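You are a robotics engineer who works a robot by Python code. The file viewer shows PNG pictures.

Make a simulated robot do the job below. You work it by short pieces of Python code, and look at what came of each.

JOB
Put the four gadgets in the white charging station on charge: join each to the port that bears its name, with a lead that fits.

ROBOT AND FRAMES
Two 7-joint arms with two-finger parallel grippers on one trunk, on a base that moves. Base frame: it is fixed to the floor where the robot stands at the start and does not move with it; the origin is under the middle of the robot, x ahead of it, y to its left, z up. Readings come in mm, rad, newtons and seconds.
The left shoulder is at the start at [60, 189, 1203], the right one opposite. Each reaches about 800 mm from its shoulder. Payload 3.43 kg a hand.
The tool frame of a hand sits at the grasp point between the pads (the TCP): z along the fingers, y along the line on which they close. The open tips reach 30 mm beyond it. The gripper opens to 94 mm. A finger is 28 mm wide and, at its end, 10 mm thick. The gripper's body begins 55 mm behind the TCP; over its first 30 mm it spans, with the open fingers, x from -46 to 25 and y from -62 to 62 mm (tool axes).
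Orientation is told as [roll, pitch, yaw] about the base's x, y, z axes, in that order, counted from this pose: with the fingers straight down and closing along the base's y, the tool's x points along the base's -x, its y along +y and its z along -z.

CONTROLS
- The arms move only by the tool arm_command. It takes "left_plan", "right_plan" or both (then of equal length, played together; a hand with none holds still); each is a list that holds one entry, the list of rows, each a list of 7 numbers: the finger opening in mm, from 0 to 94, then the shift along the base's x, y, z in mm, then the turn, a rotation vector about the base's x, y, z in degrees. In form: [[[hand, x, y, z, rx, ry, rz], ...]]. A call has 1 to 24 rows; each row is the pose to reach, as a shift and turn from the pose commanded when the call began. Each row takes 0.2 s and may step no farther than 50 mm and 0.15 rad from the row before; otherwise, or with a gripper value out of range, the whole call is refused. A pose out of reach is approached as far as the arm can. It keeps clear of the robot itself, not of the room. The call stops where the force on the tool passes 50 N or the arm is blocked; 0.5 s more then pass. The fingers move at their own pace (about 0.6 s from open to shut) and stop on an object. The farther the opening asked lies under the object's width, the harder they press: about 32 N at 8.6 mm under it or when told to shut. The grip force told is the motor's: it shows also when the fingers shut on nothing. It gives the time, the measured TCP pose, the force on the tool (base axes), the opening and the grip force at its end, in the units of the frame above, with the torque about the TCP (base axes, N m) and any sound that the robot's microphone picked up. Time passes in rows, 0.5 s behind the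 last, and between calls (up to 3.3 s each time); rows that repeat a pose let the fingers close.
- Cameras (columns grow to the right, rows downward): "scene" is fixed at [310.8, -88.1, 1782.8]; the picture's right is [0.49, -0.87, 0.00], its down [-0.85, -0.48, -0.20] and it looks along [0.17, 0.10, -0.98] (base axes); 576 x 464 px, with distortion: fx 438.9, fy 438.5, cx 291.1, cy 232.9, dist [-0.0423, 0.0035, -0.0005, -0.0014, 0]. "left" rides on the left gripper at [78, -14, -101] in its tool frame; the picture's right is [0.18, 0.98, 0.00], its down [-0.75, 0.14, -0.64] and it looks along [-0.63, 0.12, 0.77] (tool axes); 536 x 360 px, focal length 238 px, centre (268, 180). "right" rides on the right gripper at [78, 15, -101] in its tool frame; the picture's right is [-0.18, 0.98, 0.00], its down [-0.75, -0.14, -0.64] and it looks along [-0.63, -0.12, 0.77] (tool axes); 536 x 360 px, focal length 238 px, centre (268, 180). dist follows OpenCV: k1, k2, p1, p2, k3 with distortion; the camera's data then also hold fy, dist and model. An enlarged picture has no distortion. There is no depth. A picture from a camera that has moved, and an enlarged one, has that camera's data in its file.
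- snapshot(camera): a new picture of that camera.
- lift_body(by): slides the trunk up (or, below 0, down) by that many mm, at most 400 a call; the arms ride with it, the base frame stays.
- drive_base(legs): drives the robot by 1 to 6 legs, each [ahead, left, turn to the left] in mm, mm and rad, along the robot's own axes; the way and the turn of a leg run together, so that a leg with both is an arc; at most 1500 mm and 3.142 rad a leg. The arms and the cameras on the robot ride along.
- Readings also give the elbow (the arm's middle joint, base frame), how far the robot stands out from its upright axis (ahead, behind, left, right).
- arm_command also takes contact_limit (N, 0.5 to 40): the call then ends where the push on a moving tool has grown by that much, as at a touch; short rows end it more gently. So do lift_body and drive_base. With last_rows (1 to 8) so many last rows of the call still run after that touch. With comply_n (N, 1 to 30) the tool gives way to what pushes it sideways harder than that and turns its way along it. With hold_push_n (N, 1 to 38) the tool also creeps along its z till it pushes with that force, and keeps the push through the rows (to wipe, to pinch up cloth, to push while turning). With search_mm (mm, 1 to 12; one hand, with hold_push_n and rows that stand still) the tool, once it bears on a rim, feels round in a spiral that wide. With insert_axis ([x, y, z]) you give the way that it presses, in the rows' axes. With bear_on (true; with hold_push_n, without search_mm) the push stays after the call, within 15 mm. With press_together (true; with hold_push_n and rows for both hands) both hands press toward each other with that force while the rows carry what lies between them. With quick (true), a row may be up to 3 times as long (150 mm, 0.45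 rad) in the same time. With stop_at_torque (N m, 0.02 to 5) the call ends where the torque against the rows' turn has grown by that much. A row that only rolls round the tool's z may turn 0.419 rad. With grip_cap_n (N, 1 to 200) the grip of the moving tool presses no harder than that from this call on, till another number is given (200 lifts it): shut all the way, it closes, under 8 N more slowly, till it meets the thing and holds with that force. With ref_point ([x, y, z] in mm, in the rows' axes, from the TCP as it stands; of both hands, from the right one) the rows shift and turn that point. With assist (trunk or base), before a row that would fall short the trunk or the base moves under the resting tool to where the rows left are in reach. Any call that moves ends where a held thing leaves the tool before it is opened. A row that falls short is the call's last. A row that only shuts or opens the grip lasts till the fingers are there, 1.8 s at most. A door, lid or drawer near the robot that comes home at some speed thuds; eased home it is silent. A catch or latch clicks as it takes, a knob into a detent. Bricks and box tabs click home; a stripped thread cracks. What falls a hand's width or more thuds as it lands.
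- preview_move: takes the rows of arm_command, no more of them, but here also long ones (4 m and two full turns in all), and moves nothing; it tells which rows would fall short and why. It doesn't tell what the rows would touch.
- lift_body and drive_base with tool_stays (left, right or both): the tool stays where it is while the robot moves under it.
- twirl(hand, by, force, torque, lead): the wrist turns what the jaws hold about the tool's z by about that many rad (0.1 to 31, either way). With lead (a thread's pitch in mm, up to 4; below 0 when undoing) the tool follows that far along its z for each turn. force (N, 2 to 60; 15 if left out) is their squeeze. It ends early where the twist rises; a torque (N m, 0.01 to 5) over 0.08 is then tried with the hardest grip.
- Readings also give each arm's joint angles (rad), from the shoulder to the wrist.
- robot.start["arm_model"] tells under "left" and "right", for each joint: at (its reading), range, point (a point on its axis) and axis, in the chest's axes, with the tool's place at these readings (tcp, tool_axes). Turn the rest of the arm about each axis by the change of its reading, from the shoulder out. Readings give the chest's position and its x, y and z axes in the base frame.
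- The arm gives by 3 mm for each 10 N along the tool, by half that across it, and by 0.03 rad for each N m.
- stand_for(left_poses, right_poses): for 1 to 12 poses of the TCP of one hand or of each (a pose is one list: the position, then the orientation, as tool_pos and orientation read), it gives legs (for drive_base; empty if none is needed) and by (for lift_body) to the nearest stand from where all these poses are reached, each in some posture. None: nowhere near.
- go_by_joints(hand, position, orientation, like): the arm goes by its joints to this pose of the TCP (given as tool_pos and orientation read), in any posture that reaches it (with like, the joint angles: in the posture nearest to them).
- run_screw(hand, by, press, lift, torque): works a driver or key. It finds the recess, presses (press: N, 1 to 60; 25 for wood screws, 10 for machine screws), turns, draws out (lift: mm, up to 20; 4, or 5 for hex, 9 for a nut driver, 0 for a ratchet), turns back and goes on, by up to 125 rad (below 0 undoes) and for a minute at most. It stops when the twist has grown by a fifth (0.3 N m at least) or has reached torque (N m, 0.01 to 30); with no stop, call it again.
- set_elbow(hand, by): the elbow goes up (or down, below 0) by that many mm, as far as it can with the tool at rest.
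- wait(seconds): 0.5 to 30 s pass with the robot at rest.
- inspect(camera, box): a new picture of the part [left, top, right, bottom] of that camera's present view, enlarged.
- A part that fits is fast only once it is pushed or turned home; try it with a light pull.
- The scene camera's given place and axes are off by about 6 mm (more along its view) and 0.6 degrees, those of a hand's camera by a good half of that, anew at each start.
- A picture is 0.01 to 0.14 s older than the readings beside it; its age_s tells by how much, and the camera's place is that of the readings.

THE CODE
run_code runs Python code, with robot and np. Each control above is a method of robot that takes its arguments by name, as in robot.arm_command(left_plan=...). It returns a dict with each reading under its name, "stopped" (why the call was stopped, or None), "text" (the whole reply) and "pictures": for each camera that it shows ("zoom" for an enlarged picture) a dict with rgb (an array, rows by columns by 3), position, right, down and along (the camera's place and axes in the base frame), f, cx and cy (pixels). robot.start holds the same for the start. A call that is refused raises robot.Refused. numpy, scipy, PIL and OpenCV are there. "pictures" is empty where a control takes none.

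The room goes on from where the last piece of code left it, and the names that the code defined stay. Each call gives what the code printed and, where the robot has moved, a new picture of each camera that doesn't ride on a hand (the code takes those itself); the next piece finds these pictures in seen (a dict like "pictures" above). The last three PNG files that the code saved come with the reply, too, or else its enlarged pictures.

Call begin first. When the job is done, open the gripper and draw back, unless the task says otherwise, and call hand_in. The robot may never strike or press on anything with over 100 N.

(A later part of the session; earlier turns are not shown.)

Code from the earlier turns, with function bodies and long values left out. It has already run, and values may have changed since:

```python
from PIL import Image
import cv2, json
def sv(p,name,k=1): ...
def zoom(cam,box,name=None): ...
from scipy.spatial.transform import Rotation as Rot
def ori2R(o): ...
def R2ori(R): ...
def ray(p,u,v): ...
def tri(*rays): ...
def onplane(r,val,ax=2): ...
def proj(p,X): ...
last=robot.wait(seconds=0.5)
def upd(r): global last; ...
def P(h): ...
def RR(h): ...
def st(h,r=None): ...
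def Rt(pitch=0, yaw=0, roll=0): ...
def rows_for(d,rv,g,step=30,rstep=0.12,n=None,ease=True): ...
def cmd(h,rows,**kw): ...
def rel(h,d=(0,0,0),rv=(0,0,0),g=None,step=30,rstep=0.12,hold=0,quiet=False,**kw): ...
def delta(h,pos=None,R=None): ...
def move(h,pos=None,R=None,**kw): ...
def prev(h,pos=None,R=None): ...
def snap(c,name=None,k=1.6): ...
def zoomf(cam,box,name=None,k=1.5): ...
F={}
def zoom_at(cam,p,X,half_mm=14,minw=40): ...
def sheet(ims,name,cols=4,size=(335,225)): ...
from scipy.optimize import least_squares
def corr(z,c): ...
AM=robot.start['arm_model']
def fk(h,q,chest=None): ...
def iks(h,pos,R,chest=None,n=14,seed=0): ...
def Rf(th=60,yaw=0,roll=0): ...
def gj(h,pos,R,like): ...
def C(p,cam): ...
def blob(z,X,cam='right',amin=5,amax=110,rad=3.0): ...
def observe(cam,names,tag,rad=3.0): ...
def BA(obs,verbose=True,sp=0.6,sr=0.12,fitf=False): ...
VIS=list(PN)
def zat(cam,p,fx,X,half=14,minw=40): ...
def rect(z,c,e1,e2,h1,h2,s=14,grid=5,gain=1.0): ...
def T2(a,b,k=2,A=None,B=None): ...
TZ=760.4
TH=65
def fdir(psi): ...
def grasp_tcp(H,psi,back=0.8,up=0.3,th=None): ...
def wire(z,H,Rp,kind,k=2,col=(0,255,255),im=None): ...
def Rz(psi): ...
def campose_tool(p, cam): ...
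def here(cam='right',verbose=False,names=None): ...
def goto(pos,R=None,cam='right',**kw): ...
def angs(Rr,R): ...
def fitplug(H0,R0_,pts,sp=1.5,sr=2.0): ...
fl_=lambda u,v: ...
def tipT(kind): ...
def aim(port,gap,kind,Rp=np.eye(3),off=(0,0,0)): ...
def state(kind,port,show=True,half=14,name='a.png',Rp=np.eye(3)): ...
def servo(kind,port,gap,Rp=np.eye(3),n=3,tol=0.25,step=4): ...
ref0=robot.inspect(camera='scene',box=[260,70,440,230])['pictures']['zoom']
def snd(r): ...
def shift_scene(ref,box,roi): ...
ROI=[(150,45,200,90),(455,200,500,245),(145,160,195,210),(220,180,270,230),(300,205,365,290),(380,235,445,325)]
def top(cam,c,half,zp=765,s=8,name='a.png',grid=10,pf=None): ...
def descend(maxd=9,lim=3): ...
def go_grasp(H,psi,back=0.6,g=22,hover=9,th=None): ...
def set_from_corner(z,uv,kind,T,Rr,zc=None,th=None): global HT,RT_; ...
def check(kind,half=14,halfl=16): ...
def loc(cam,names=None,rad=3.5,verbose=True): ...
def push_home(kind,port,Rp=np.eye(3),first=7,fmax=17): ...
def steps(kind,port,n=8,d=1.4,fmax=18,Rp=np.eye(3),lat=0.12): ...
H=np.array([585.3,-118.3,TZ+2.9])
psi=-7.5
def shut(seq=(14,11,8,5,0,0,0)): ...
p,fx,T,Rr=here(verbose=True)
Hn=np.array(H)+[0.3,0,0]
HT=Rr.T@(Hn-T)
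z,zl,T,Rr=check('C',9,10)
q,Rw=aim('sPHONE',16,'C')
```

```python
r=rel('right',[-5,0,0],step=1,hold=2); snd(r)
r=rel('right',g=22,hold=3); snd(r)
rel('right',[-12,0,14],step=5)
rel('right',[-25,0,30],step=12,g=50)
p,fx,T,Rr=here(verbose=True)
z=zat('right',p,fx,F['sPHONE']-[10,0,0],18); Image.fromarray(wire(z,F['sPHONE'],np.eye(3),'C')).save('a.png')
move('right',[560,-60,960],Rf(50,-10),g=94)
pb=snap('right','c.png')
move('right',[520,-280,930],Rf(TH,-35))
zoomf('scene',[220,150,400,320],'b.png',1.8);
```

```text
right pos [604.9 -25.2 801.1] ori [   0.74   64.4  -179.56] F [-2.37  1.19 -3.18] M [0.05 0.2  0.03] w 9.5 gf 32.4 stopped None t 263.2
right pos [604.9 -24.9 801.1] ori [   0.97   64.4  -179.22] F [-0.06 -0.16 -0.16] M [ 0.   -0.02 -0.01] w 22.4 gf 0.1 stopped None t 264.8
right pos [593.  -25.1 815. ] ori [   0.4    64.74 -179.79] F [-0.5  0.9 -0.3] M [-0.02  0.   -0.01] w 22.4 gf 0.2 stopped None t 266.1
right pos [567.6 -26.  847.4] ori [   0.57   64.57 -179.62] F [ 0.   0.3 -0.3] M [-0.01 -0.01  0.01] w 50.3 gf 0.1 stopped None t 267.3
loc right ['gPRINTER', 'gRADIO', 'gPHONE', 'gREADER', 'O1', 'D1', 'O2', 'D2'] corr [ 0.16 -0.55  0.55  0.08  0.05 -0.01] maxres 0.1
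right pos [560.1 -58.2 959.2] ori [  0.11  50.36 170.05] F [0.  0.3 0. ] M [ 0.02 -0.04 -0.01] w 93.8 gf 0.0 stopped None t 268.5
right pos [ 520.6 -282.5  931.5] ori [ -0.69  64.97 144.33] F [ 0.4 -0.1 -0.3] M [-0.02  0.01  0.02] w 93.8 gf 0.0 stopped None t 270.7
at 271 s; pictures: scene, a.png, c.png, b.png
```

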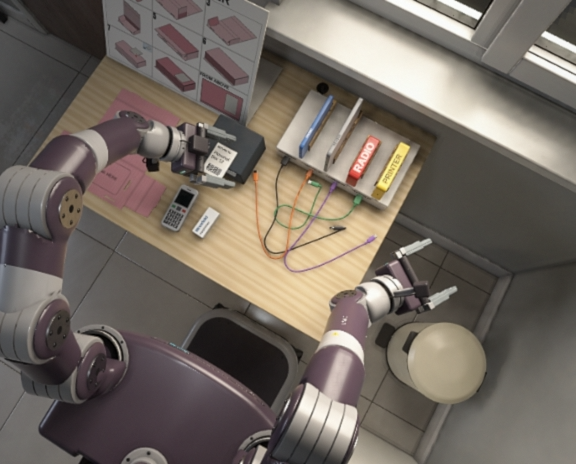

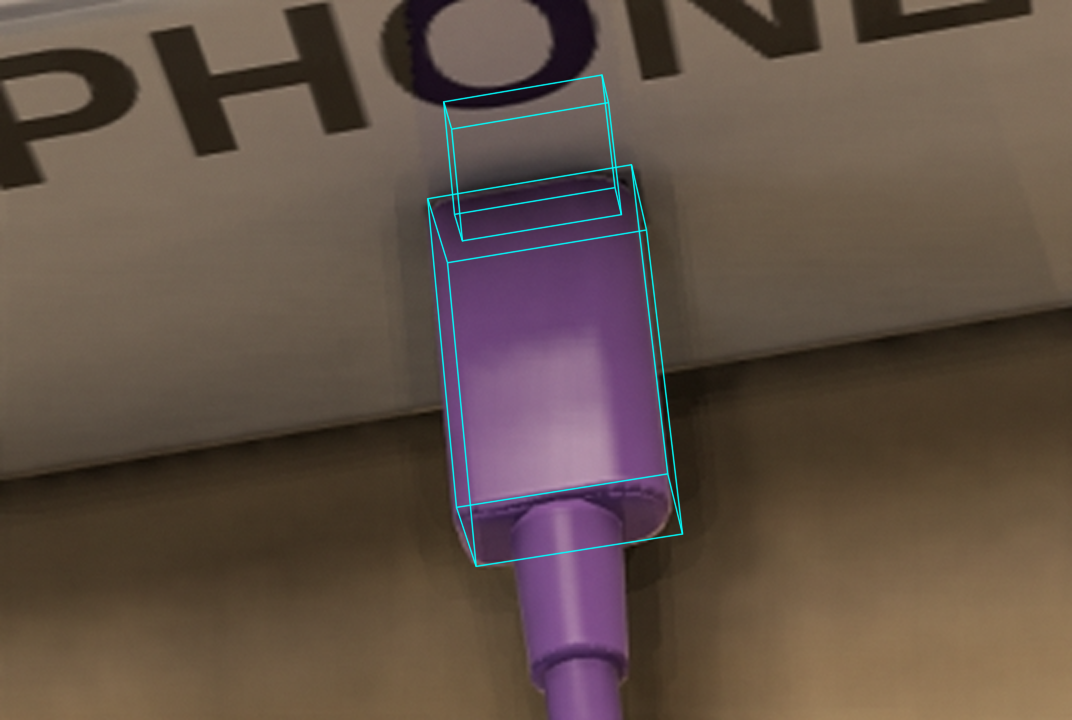

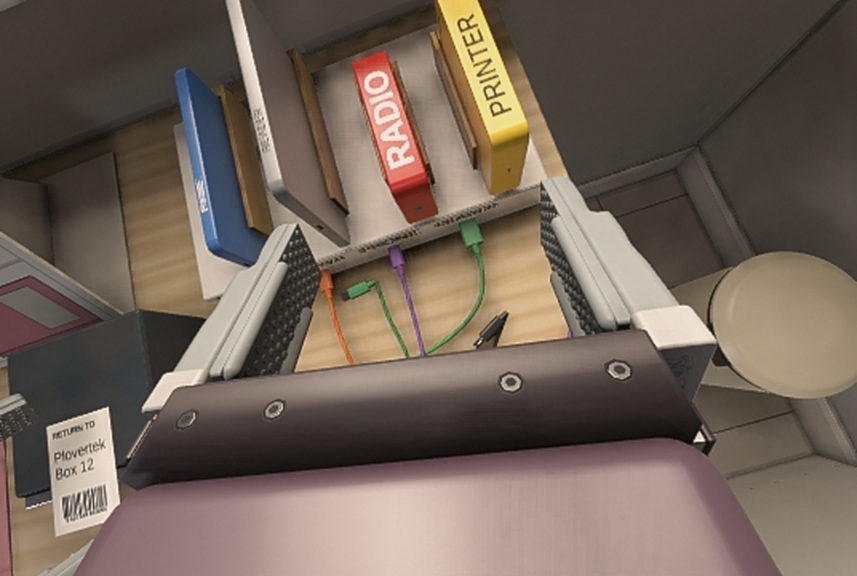

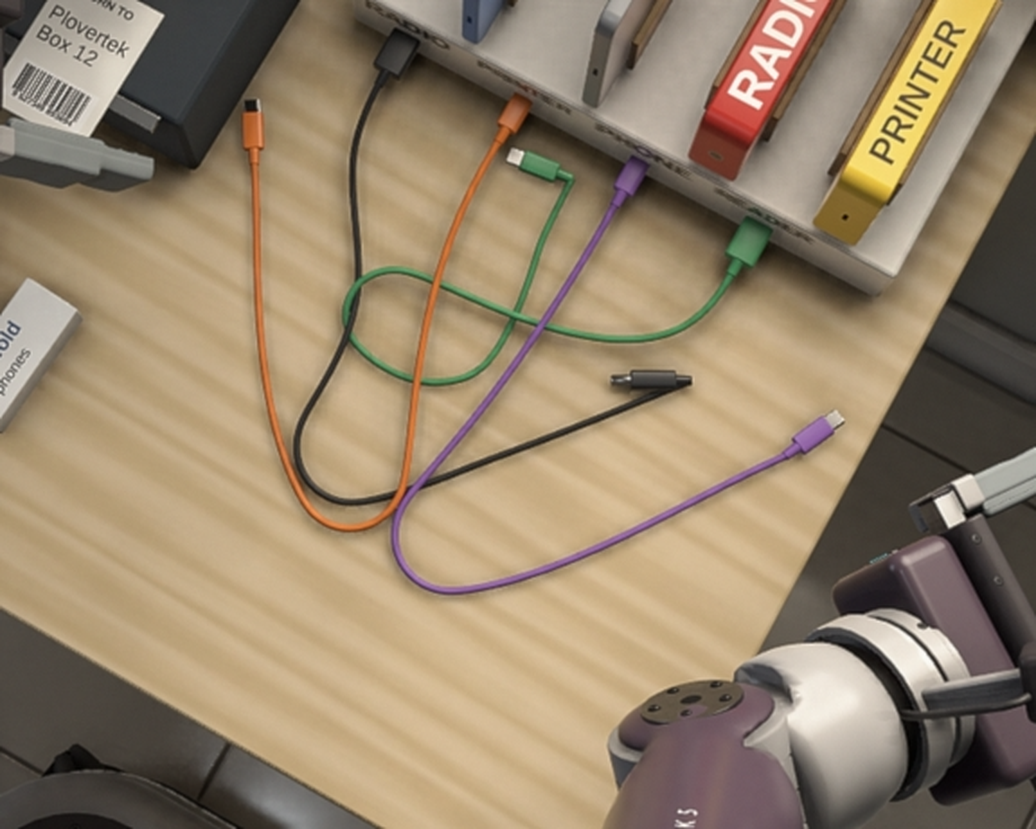

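```python
VIS[:]=['gPHONE','gREADER','gRADIO','gPRINTER','O1','D1','O2','D2']
move('right',[530,-140,850],Rf(58,-25)); print(last['right_joint angles'])
snap('right','b.png')
zt,_=top('right',[560,-160],35,s=10,name='a.png',grid=5,pf=loc('right'))
```

```text
right pos [ 530.3 -138.3  849.3] ori [  0.52  58.04 155.44] F [ 0.9 -0.7 -0.8] M [ 0.   -0.01  0.02] w 93.8 gf 0.1 stopped None t 272.5
[-0.377, 0.222, 1.236, 1.278, -2.053, 0.775, -0.428]
loc right ['gRADIO', 'gPRINTER', 'O2', 'D2'] corr [-0.07 -0.34 -0.51  0.01 -0.01  0.07] maxres 0.11
at 272 s; pictures: scene, b.png, a.png
```

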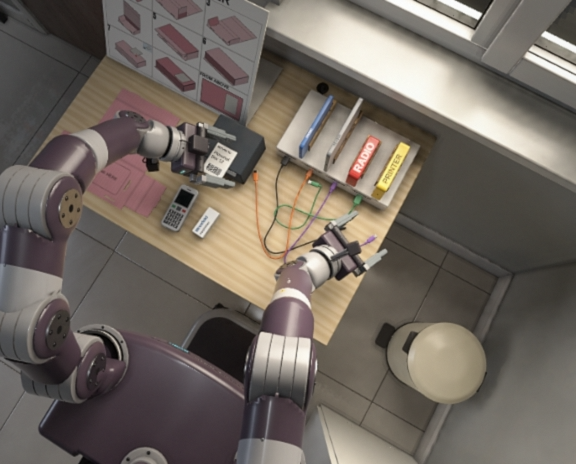

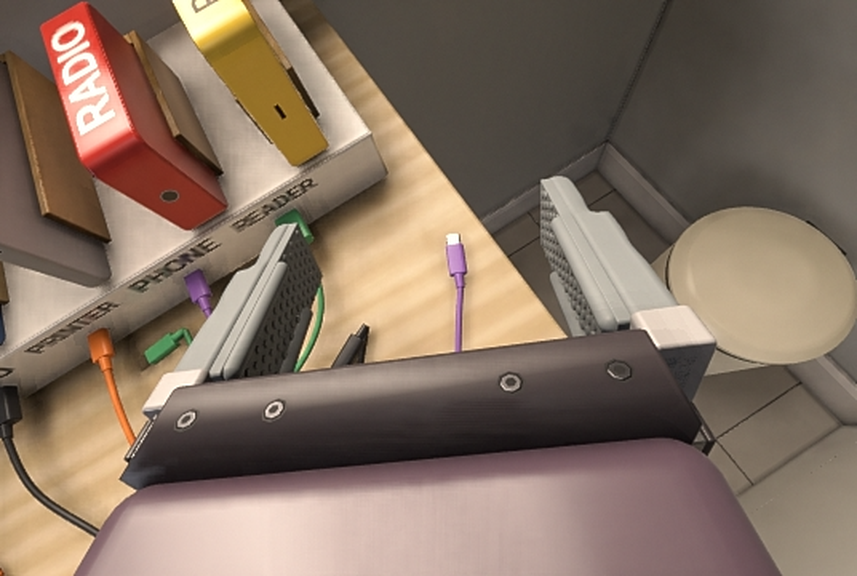

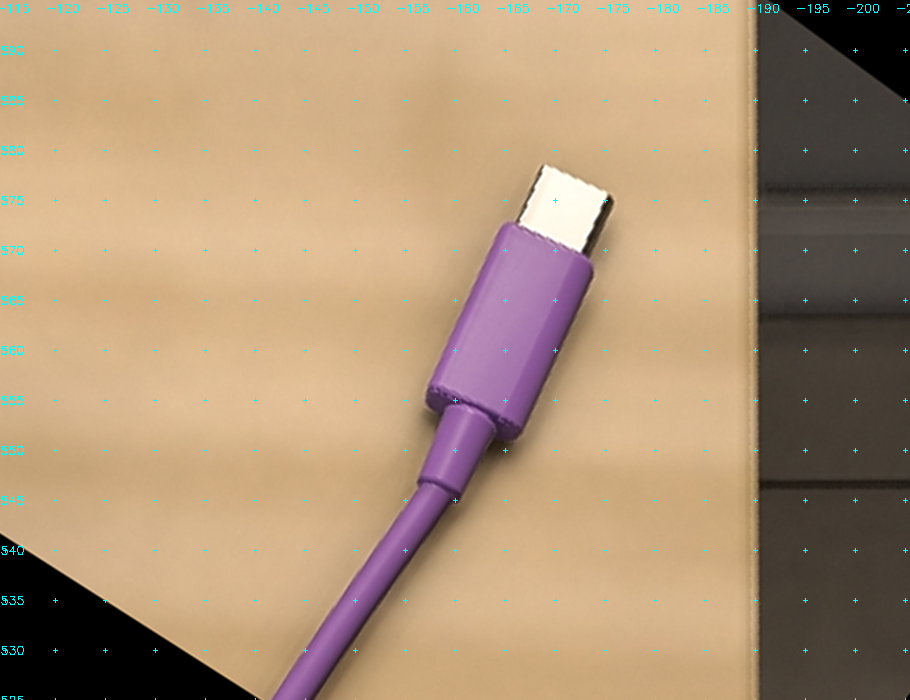

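```python
H=np.array([570.7,-169.2,TZ+2.9]); psi=-24
prev('right',grasp_tcp(H,psi,back=-2.5),Rf(TH,psi))
q=go_grasp(H,psi,back=-2.5,g=18,hover=8)
p,fx,T,Rr=here(); d=q-T; rel('right',[d[0],d[1],-3],step=1.5)
descend(8)
p,fx,T,Rr=here(verbose=True); print(T-q,angs(Rr,Rf(TH,psi)),last['right_joint angles'])
z=zat('right',p,fx,H-fdir(psi)*5,18); Image.fromarray(wire(z,H,Rz(psi),'C')).save('a.png')
```

```text
every row is in reach
right pos [ 543.1 -155.7  811. ] ori [ -0.69  64.8  155.33] F [-0.4 -0.3  0.5] M [-0.04 -0.02  0.03] w 18.2 gf 0.1 stopped None t 273.5
hover err [-1.65 -0.19  8.46] [ 0.01 -0.1   0.06] [-0.34, 0.419, 1.358, 1.059, -2.248, 0.932, -0.262]
right pos [ 541.1 -156.5  791.5] ori [  0.17  65.15 156.19] F [-0.2 -0.3  0.4] M [-0.01 -0.01 -0.01] w 18.2 gf 0.1 stopped None t 275.6
right pos [ 542.  -155.   785.7] ori [  0.29  65.15 156.19] F [-0.8 -0.8  0.3] M [ 0.01 -0.01  0.  ] w 18.2 gf 0.1 stopped stopped in row 16 (right hand): the force on the tool changed by as much as was asked; the commanded pose now lies on the row's line, as far along as the tool got t 279.4
loc right ['gPRINTER', 'O2', 'D2'] corr [-0.17 -0.79  0.17  0.24 -0.02  0.04] maxres 0.08
[-0.09  0.13 -0.19] [-0.04 -0.17 -0.03] [-0.339, 0.424, 1.382, 1.019, -2.243, 0.923, -0.272]
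at 279 s; pictures: scene, a.png
```

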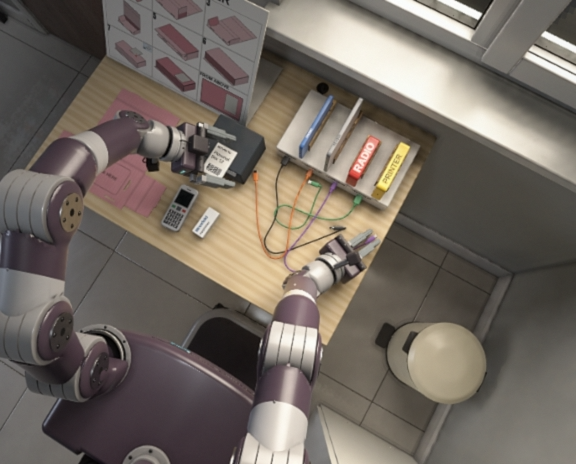

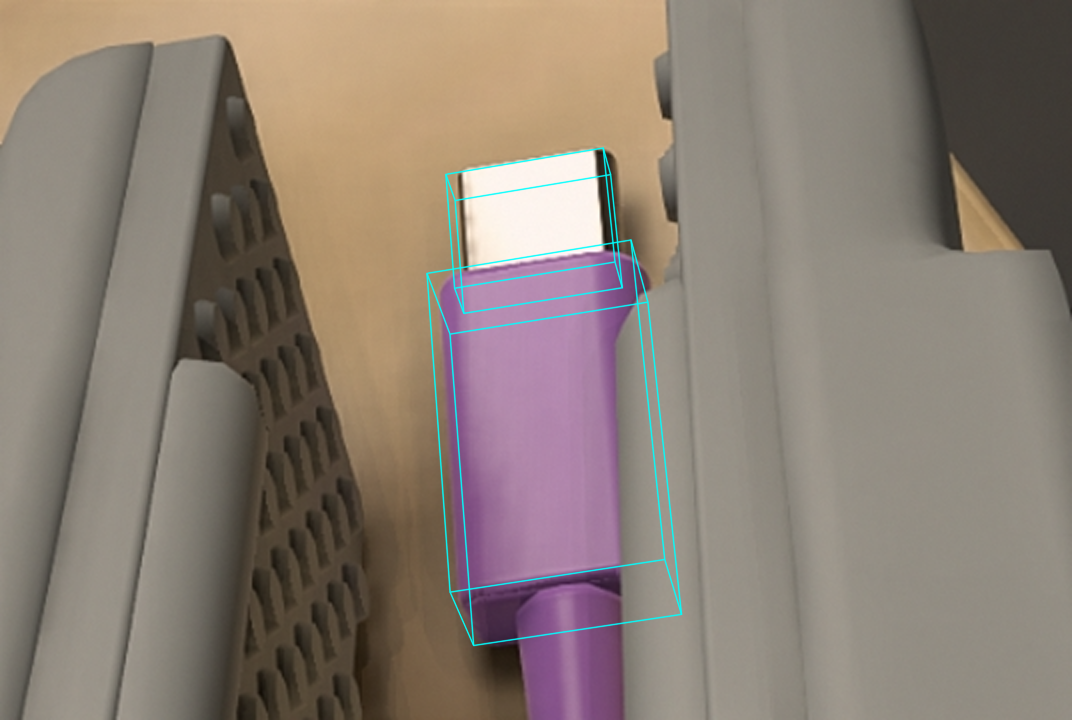

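```python
rel('right',Rz(psi)@np.array([0,-0.6,0]),hold=1)
shut()
p,fx,T,Rr=here(verbose=True); print(T-q)
HT=Rr.T@(H-T); HT[1]=0.2; RT_=Rr.T@Rz(psi); print(HT)
rel('right',[-4,2,14],step=4)
move('right',[555,-70,850],Rf(TH,-8),step=8)
z,zl,T,Rr=check('C',9,10)
Rg=Rot.from_euler('x',90,degrees=True).as_matrix()
qq,Rw=aim('gPHONE',60,'C',Rp=Rg); print(qq)
print(last['right_joint angles'])
for tgt in ([545,-50,880],qq):
    print(iks('right',np.array(tgt,float),Rw,n=8))
prev('right',[545,-50,880],Rw)
```

```text
right pos [ 540.  -156.2  785.7] ori [  0.4  65.2 156.3] F [-0.1 -0.1  0.5] M [-0.01 -0.01  0.04] w 18.2 gf 0.0 stopped None t 279.9
right pos [ 540.2 -155.9  785.8] ori [  0.74  65.15 156.7 ] F [0.28 0.19 0.2 ] M [ 0.04 -0.02  0.  ] w 9.4 gf 31.3 stopped None t 281.9
loc right ['gPRINTER', 'O2', 'D2'] corr [ 0.5  -1.47  0.06  0.12 -0.02  0.02] maxres 0.09
[-1.   -0.03  0.15]
[-7.39  0.2  38.25]
right pos [ 536.6 -152.7  799.6] ori [  0.74  65.15 156.7 ] F [0.3 0.  0.6] M [0.02 0.01 0.04] w 9.4 gf 31.9 stopped None t 283.1
right pos [555.3 -71.2 848.5] ori [  0.23  65.15 172.  ] F [0.  0.  0.3] M [ 0.01 -0.03 -0.01] w 9.4 gf 31.6 stopped None t 286.1
loc right ['gPHONE', 'gREADER', 'gRADIO', 'gPRINTER', 'O1', 'D1', 'O2', 'D2'] corr [ 0.8   0.09  0.47  0.01  0.02 -0.09] maxres 0.16
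outlier O2 0.32
outlier D2 0.21
loc left ['gPHONE', 'gREADER', 'gRADIO', 'gPRINTER', 'O1'] corr [ 0.5  -1.27  0.74  0.07  0.02 -0.06] maxres 0.1
[541.8   48.83 838.72]
[-0.435, 0.222, 1.346, 1.129, -2.367, 0.787, -0.337]
[array([-0.17,  0.52,  1.06,  1.44, -0.27, -1.45, -1.54]), array([-0.17,  0.83,  0.53,  1.83, -0.27, -1.6 , -1.58])]
[array([-0.47,  0.79,  0.89,  1.35,  0.03, -1.46, -1.58]), array([-0.47,  0.98,  0.52,  1.63,  0.03, -1.55, -1.57])]
right hand would fall short: row 6, 7, 8, 9, 10, 11, 12, 13, 14 (row 6: joint 3, 5 at its end (1 is at the shoulder); short by 2.0 mm and 0.122 rad; another posture of the arm reaches the last pose; with assist the robot looks for a place from which the rows are in reach)
at 286 s; pictures: scene, a.png, b.png
```

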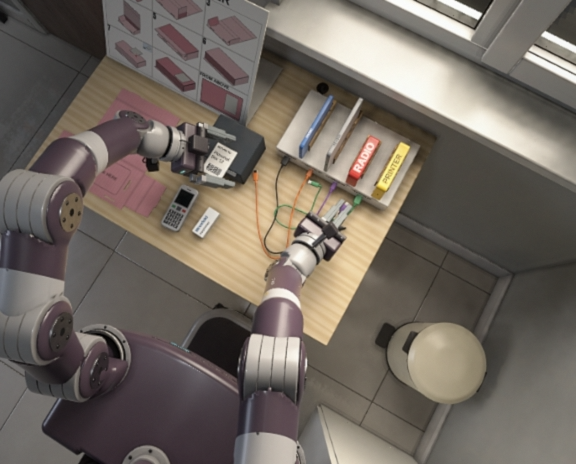

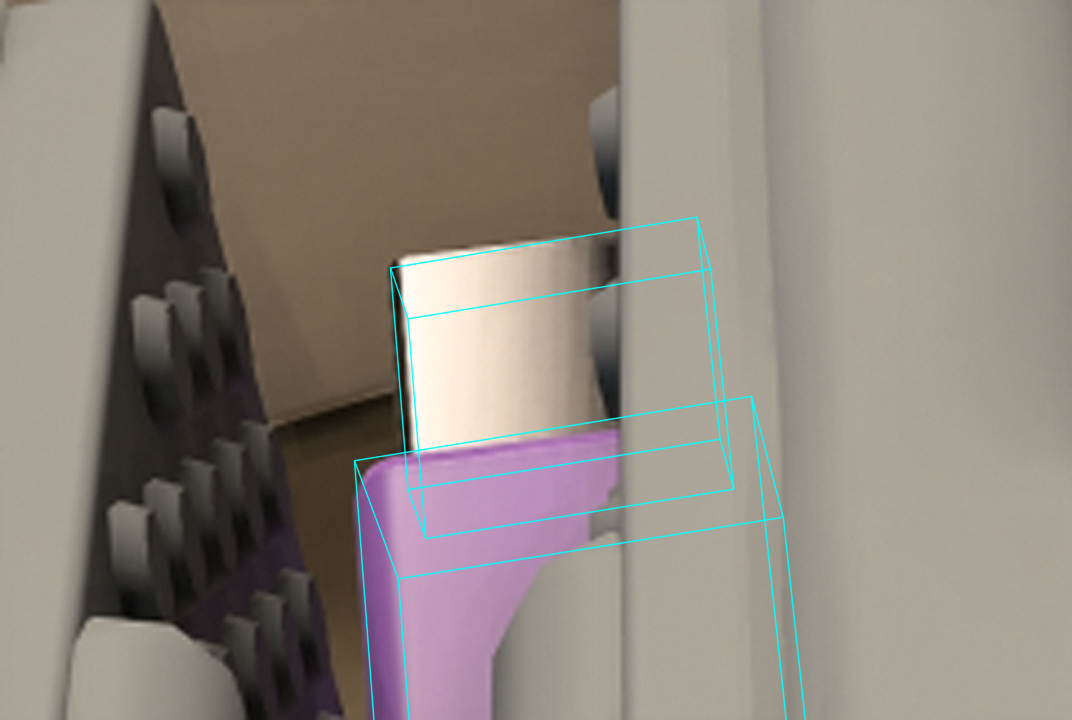

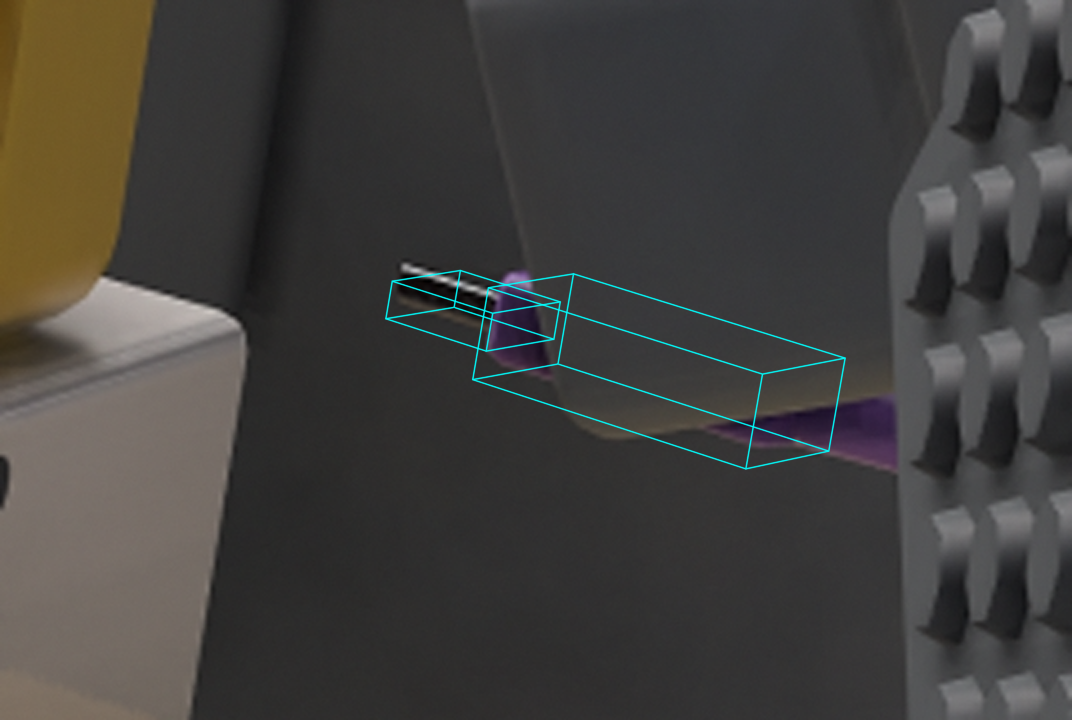

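```python
R1=Rr@RT_@Rot.from_euler('x',5.0,degrees=True).as_matrix()
Hn,Rn=fitplug(T+Rr@HT,R1,[(z,(7,3.7,1.15),(401,257)),(zl,(7,3.7,1.15),fl_(402,266)),(z,(0,4.0,2.8),(398,453)),(zl,(0,4.0,2.8),fl_(509,275))],sr=0.7)
HT=Rr.T@(Hn-T); RT_=Rr.T@Rn; print(HT,angs(Rn,Rz(-8)))
Image.fromarray(np.vstack([wire(z,Hn,Rn,'C')[150:600],wire(zl,Hn,Rn,'C')[::-1,::-1][150:600]])).save('a.png')
qq,Rw=aim('gPHONE',60,'C',Rp=Rg)
def simpath(h,qa,qb):
    for s in np.linspace(0,1,9):
        pp,Rq,pts=fk(h,np.array(qa)*(1-s)+np.array(qb)*s)
        print(round(s,2),'tip',(pp+Rq@np.array([0,0,47.])).round(),'cam',(pp+Rq@np.array([78,15,-101.])).round(),'wrist',pts[5].round())
qa=iks('right',np.array([510,-60,880.]),Rf(TH,-8),n=8); qa=[a for a in qa if a[5]>0][0]
qb=iks('right',np.array([510,-40,890.]),Rw,n=8); print(qa,qb)
simpath('right',qa,qb[0])
```

```text
fit [-0.37  0.2   0.62 -0.1  -0.65 -0.  ] res [-0.07 -0.   -0.14 -0.12  0.01 -0.13  0.05  0.01]
[-6.99  0.05 37.63] [ 5.01 -1.63 -0.09]
[-0.52  0.09  1.24  1.44 -2.32  0.86 -0.3 ] [array([-0.22,  0.42,  1.07,  1.61, -0.23, -1.49, -1.64]), array([-0.22,  0.7 ,  0.62,  1.92, -0.23, -1.63, -1.68])]
0.0 tip [552. -66. 860.] cam [450. -67. 993.] wrist [326. -34. 967.]
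0.12 tip [498. -92. 777.] cam [450. -91. 938.] wrist [329. -46. 958.]
0.25 tip [434. -82. 720.] cam [ 436. -104.  887.] wrist [331. -58. 949.]
0.38 tip [386. -41. 695.] cam [ 419. -102.  848.] wrist [332. -70. 940.]
0.5 tip [371.  13. 701.] cam [410. -91. 827.] wrist [332. -82. 931.]
0.62 tip [395.  57. 731.] cam [416. -82. 823.] wrist [331. -94. 923.]
0.75 tip [447.  71. 777.] cam [432. -86. 835.] wrist [ 330. -106.  914.]
0.88 tip [507.  44. 831.] cam [ 449. -112.  857.] wrist [ 328. -117.  906.]
1.0 tip [552. -20. 888.] cam [ 453. -155.  885.] wrist [ 325. -129.  898.]
at 286 s; pictures: a.png
```

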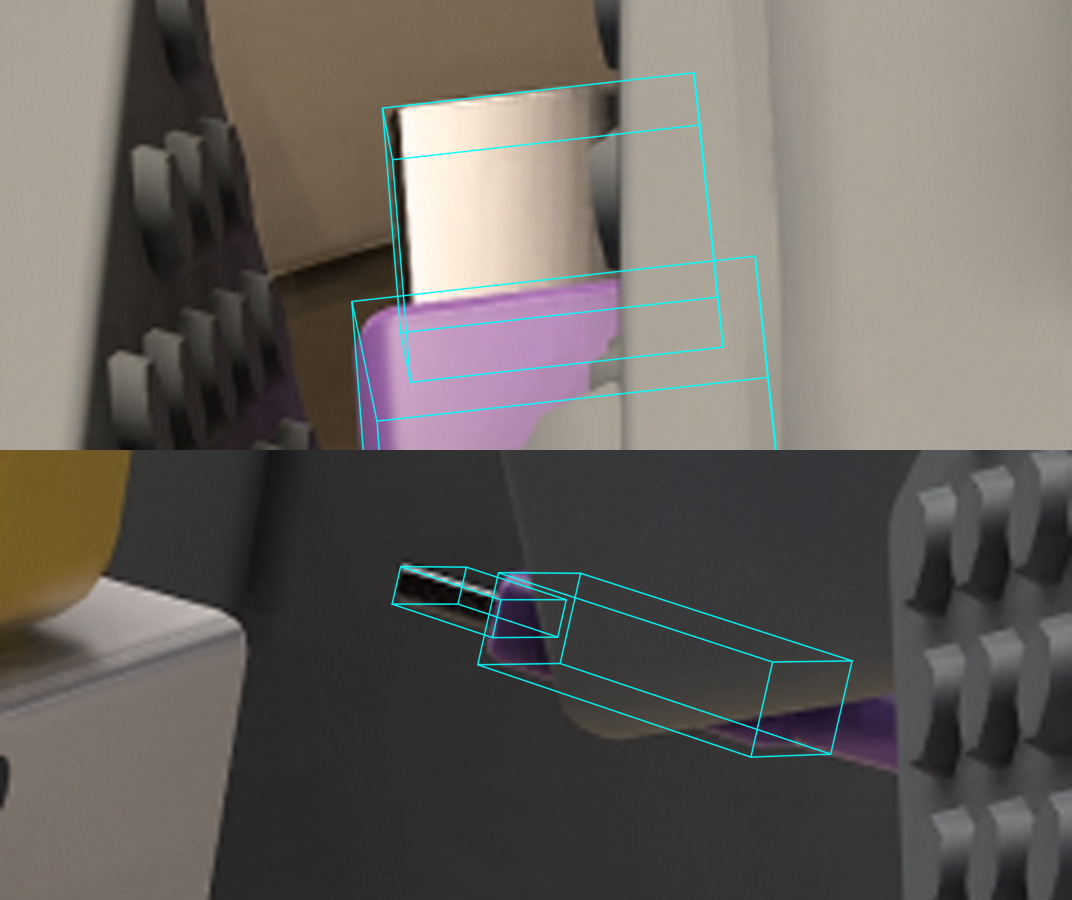

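```python
def solve14(h,w,target,q0):
    rg=np.array(AM[h]['range'])[:4]; mid=rg.mean(1); half=(rg[:,1]-rg[:,0])/2
    def res(a): return np.r_[fk(h,np.r_[a,w])[0]-target,2*((a-mid)/half)**3,0.5*(a-q0[:4])]
    s=least_squares(res,np.clip(q0[:4],rg[:,0]+.01,rg[:,1]-.01),bounds=(rg[:,0],rg[:,1])); return np.r_[s.x,w]
def plan_flip(q0,ws,tg):
    out=[np.array(q0)]
    for w,t in zip(ws,tg): out.append(solve14('right',np.array(w),np.array(t,float),out[-1]))
    for a,b in zip(out[:-1],out[1:]):
        pts=np.array([ (lambda pp,Rq,_: pp+Rq@np.array([0,0,47.]))(*fk('right',a*(1-s)+b*s)) for s in np.linspace(0,1,9)])
        print(b,'tip min',pts.min(0).round(),'max',pts.max(0).round(),'z',fk('right',b)[1][:,2])
    return out
q0=np.array(last['right_joint angles'])
WS=[(-2.1,0.25,-0.45),(-0.7,-0.3,-1.3),(-0.3,-0.85,-1.55),(-0.2,-1.35,-1.6)]
TG=[(520,-50,920),(520,-50,920),(520,-45,910),(520,-40,900)]
path=plan_flip(q0,WS,TG)
```

```text
[-0.38  0.27  0.5   1.81 -2.1   0.25 -0.45] tip min [551. -76. 830.] max [597. -49. 884.] z [ 0.65  0.03 -0.76]
[-0.21  0.35  0.36  1.93 -0.7  -0.3  -1.3 ] tip min [513. -53. 855.] max [551. -31. 886.] z [ 0.6   0.32 -0.73]
[-0.2   0.37  0.55  1.98 -0.3  -0.85 -1.55] tip min [548. -35. 883.] max [557. -17. 888.] z [ 0.79  0.39 -0.47]
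[-0.23  0.5   0.73  1.87 -0.2  -1.35 -1.6 ] tip min [557. -27. 888.] max [564. -19. 892.] z [ 0.9   0.41 -0.18]
at 286 s; pictures: none, as the robot has not moved
```

```python
def run_flip(ws,tg):
    for w,t in zip(ws,tg):
        qn=solve14('right',np.array(w),np.array(t,float),np.array(last['right_joint angles']))
        pp,Rq,_=fk('right',qn); Rq=Rot.from_matrix(Rq).as_matrix()
        r=gj('right',pp,Rq,qn)
        if r['stopped']: return False
    return True
move('right',[530,-60,880],step=10)
if run_flip(WS,TG):
    move('right',[525,-30,880],Rw,step=10); print(last['right_joint angles'])
snap('right','a.png'); zoomf('scene',[220,150,400,320],'b.png',1.8);
```

```text
right pos [530.8 -60.3 879.5] ori [  0.23  65.15 172.  ] F [-0.1  0.3 -0.2] M [-0.01  0.01  0.  ] w 9.4 gf 32.1 stopped None t 287.4
right pos [520.  -49.8 921.1] ori [-15.24  38.39 159.17] F [0.4 0.3 1. ] M [0.01 0.   0.02] w 9.4 gf 32.3 stopped None t 288.9
[-0.386, 0.122, 0.892, 1.546, -2.021, 0.241, -0.531] [0.7, 1.6, 1071.1]
right pos [520.2 -50.3 920.7] ori [-40.97   6.99 126.85] F [-1.2  0.4  0.1] M [ 0.01  0.03 -0.02] w 9.4 gf 31.7 stopped None t 291.3
[-0.211, 0.197, 0.775, 1.646, -0.826, -0.262, -1.169] [2.0, 1.1, 1075.5]
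right pos [520.2 -45.9 909.6] ori [-60.28   2.64 118.03] F [ 0.3 -0.4  0.4] M [-0.01  0.02  0.  ] w 9.4 gf 31.2 stopped None t 292.6
[-0.209, 0.082, 1.162, 1.52, -0.347, -0.695, -1.478] [1.7, 1.1, 1075.5]
right pos [520.7 -40.1 900.3] ori [-80.16   2.29 114.99] F [ 0.6  0.2 -0.3] M [0.01 0.01 0.02] w 9.4 gf 31.8 stopped None t 293.8
[-0.23, 0.225, 1.351, 1.363, -0.211, -1.203, -1.569] [1.9, 1.1, 1075.5]
right pos [523.8 -30.3 880.4] ori [-87.55   4.47 115.62] F [ 0.1 -0.1  0.2] M [ 0.03  0.   -0.03] w 9.4 gf 32.0 stopped None t 294.8
[-0.25, 0.412, 1.389, 1.185, -0.195, -1.379, -1.62]
at 295 s; pictures: scene, a.png, b.png
```

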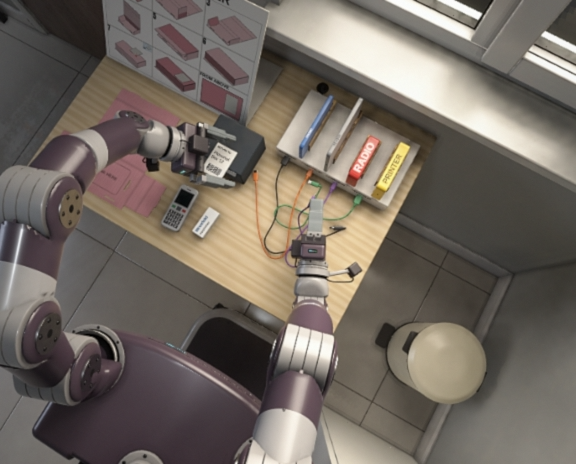

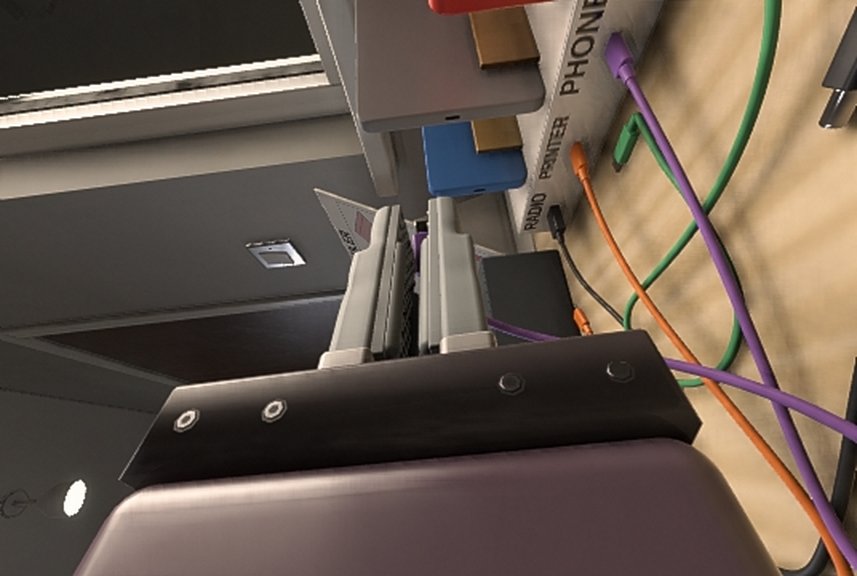

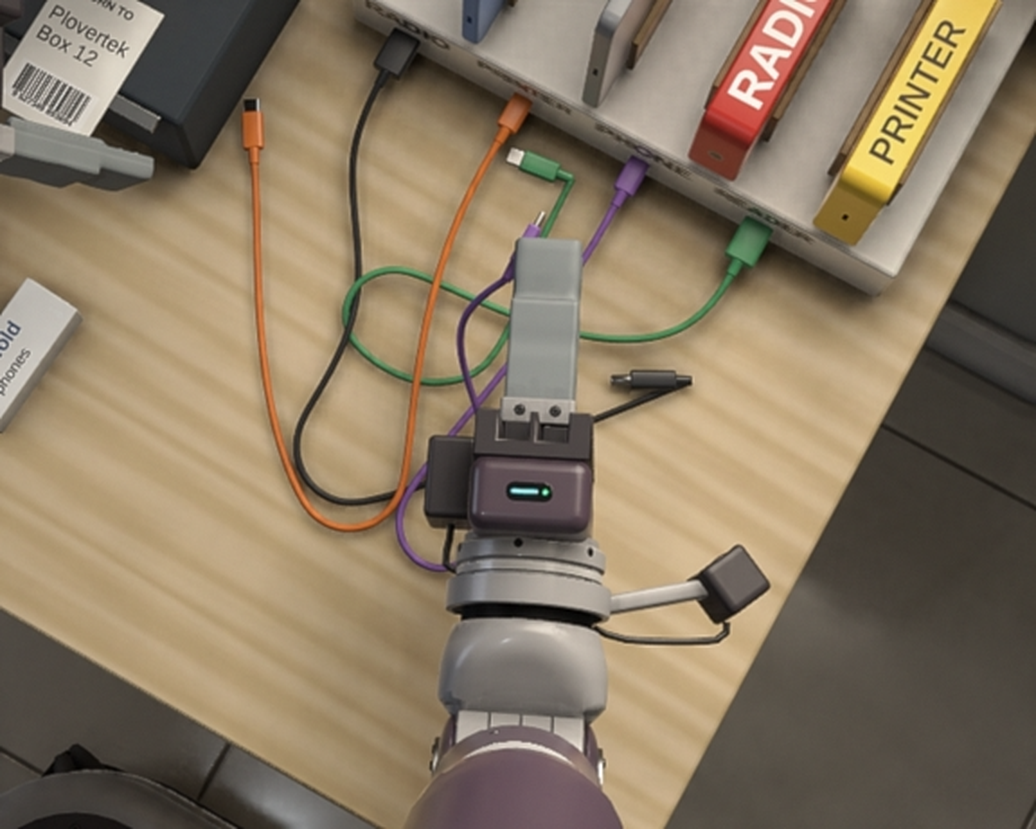

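```python
qq,Rw=aim('gPHONE',25,'C',Rp=Rg)
move('right',qq+[-10,0,15],Rw,step=8)
move('right',qq,Rw,step=5); print(last['right_joint angles'])
snap('right','c.png')
z,zl,T,Rr=check('C',9,10); state('C','gPHONE',show=False,Rp=Rg);
```

```text
right pos [567.7  49.9 854.5] ori [-87.61   4.98 116.02] F [0.2 0.3 0.4] M [ 0.01 -0.02 -0.01] w 9.4 gf 31.4 stopped None t 297.5
right pos [577.6  49.7 839.8] ori [-87.89   4.47 115.62] F [0.1 0.1 0.1] M [-0.03 -0.01  0.01] w 9.4 gf 31.5 stopped None t 298.8
[-0.424, 0.785, 1.175, 0.866, -0.021, -1.222, -1.644]
outlier gPHONE 0.22
loc right ['gREADER', 'O1', 'D1'] corr [ 0.1  -0.72 -0.82  0.24  0.08  0.06] maxres 0.07
loc left ['gPHONE', 'gREADER', 'gPRINTER', 'O1'] corr [ 0.42 -1.24  0.82  0.09  0.   -0.06] maxres 0.13
tip-port [-24.46  -1.52   0.69] ang [ 0.3   0.03 -0.23]
at 310 s; pictures: scene, c.png, a.png, b.png
```

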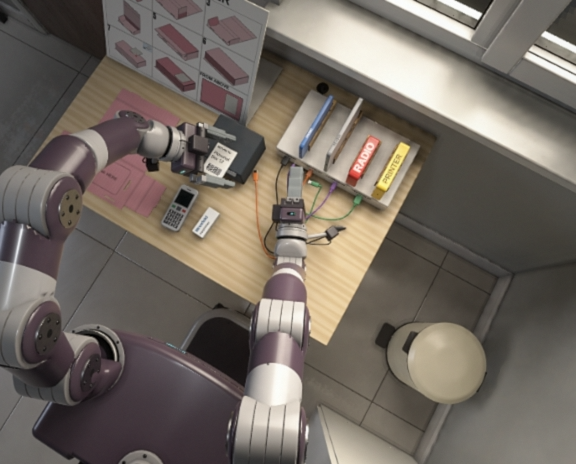

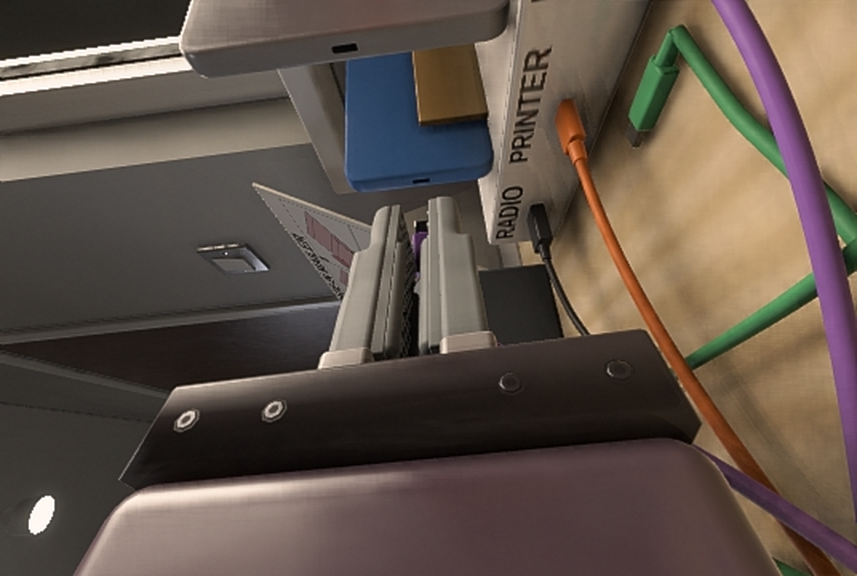

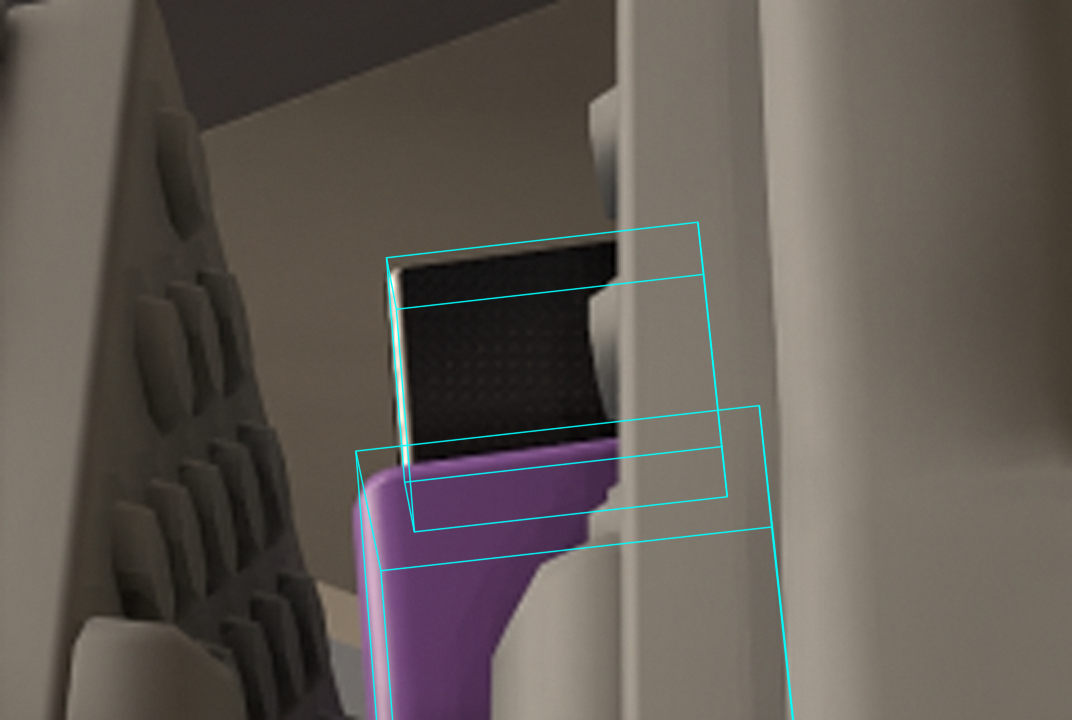

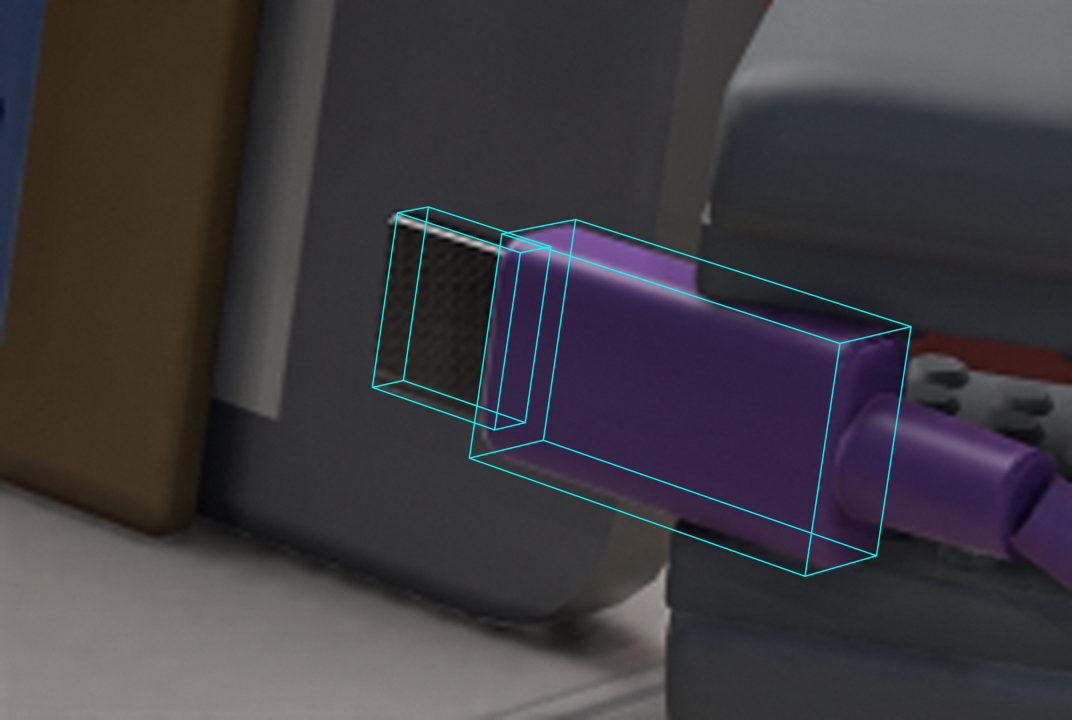

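```python
R1=Rr@RT_@Rot.from_euler('x',-1.7,degrees=True).as_matrix()
Hn,Rn=fitplug(T+Rr@HT,R1,[(z,(7,3.7,1.15),(400,269)),(zl,(7,3.95,-0.9),fl_(392,218)),(z,(0,4.0,2.8),(398,465))],sr=0.5)
HT=Rr.T@(Hn-T); RT_=Rr.T@Rn; print(HT,angs(Rn,Rg))
def side(kind,port,half=12,name='b.png',pfT=None):
    pl,fl=loc('left'); p,fx,T,Rr=here(); zl=zat('left',pl,fl,F[port]-[6,0,0],half); im=wire(zl,T+Rr@HT,Rr@RT_,kind)
    u=proj(zl,F[port])*2; cv2.drawMarker(im,(int(u[0]),int(u[1])),(255,0,0),cv2.MARKER_CROSS,14,1)
    Image.fromarray(im[::-1,::-1]).save(name); return zl
servo('C','gPHONE',10,Rp=Rg,n=1)
servo('C','gPHONE',3,Rp=Rg,tol=0.25,n=4)
state('C','gPHONE',half=10,Rp=Rg); side('C','gPHONE');
```

```text
fit [ 0.01  0.58  0.08 -0.08  0.08 -0.11] res [ 0.03  0.06 -0.01  0.05  0.02 -0.06]
[-7.5  -0.08 37.89] [-1.37  0.01 -0.34]
tip-port [-24.37  -0.9    0.63] ang [-1.45  0.1  -0.33]
tip-port [-10.86  -0.39   0.24] ang [-0.1   0.04  0.08]
tip-port [-2.81  0.01  0.16] ang [-0.03 -0.04  0.2 ]
loc right ['gREADER', 'O1', 'D1'] corr [-1.77 -0.26  0.24  0.13  0.08  0.12] maxres 0.05
tip-port [-2.81  0.02  0.16] ang [-0.03 -0.04  0.2 ]
loc left ['gREADER', 'gPRINTER', 'O1'] corr [ 0.42 -1.37  0.77  0.07  0.   -0.05] maxres 0.04
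at 321 s; pictures: scene, a.png, b.png
```

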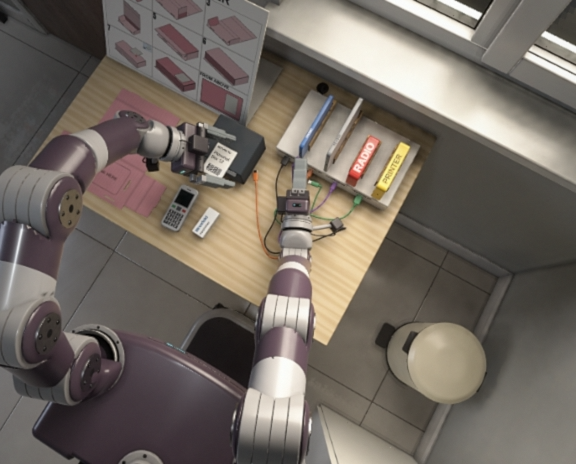

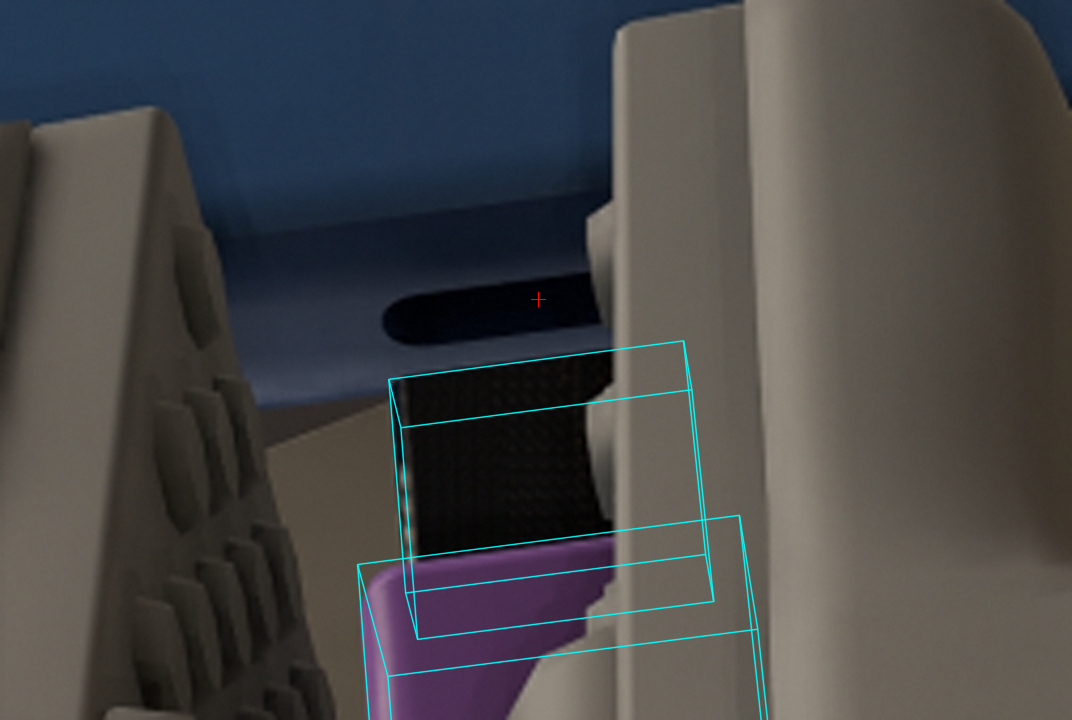

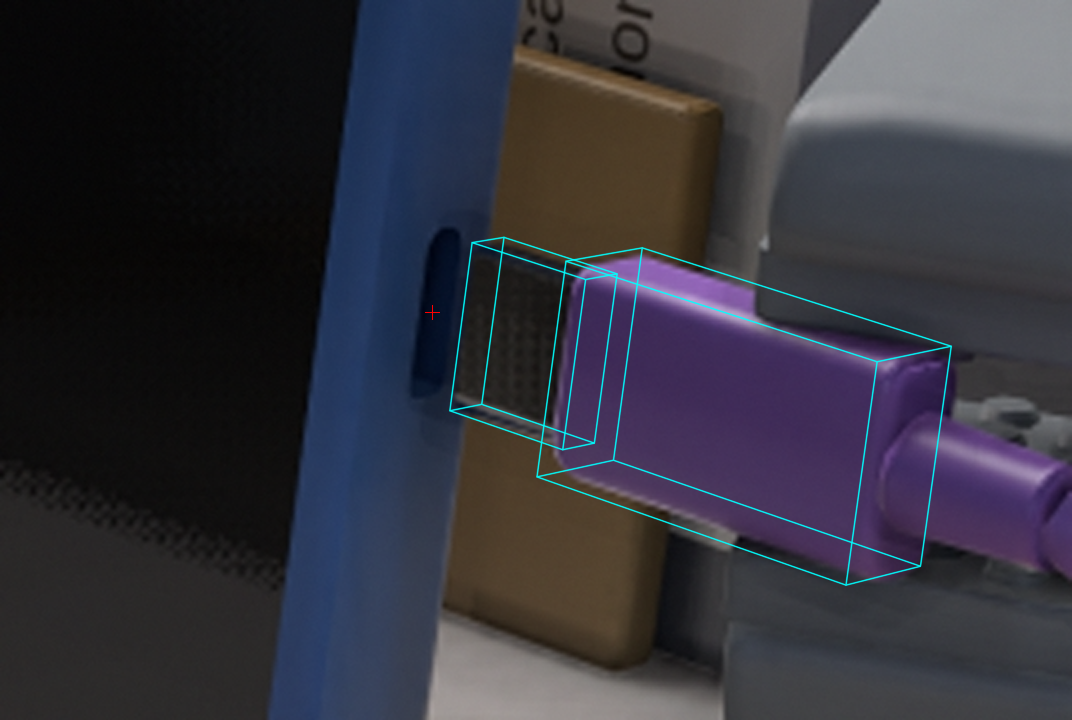

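```python
VIS.remove('gPHONE')
r=rel('right',[4.5,0.1,0],step=0.5,hold=2); state('C','gPHONE',show=False,Rp=Rg)
steps('C','gPHONE',n=2,Rp=Rg)
state('C','gPHONE',half=10,Rp=Rg); side('C','gPHONE'); print(shift_scene(ref0,[260,70,440,230],ROI))
```

```text
right pos [603.   50.6 838.8] ori [-88.64   3.27 116.14] F [-3.83 -0.22  1.11] M [ 0.02 -0.01  0.09] w 9.4 gf 31.7 stopped None t 323.1
tip-port [ 0.79  0.63 -0.31] ang [-0.01 -0.02  0.29]
F [-6.4   0.13  0.12] tip-port [ 0.89  0.53 -0.22] ang [-0.06  0.07  0.49]
F [-6.92 -0.3   0.37] tip-port [ 1.52  0.68 -0.1 ] ang [-0.09  0.13  0.53]
loc right ['gREADER', 'O1', 'D1'] corr [-0.74 -0.65  0.07  0.11  0.1   0.12] maxres 0.06
tip-port [ 1.52  0.68 -0.1 ] ang [-0.09  0.13  0.53]
loc left ['gREADER', 'gPRINTER', 'O1'] corr [ 1.5  -1.5   0.21 -0.06  0.02  0.06] maxres 0.04
[(0, 0, 1.0), (0, 0, 1.0), (0, -1, 0.99), (0, 0, 1.0), (0, 0, 1.0), (0, 0, 1.0)]
at 325 s; pictures: scene, a.png, b.png
```

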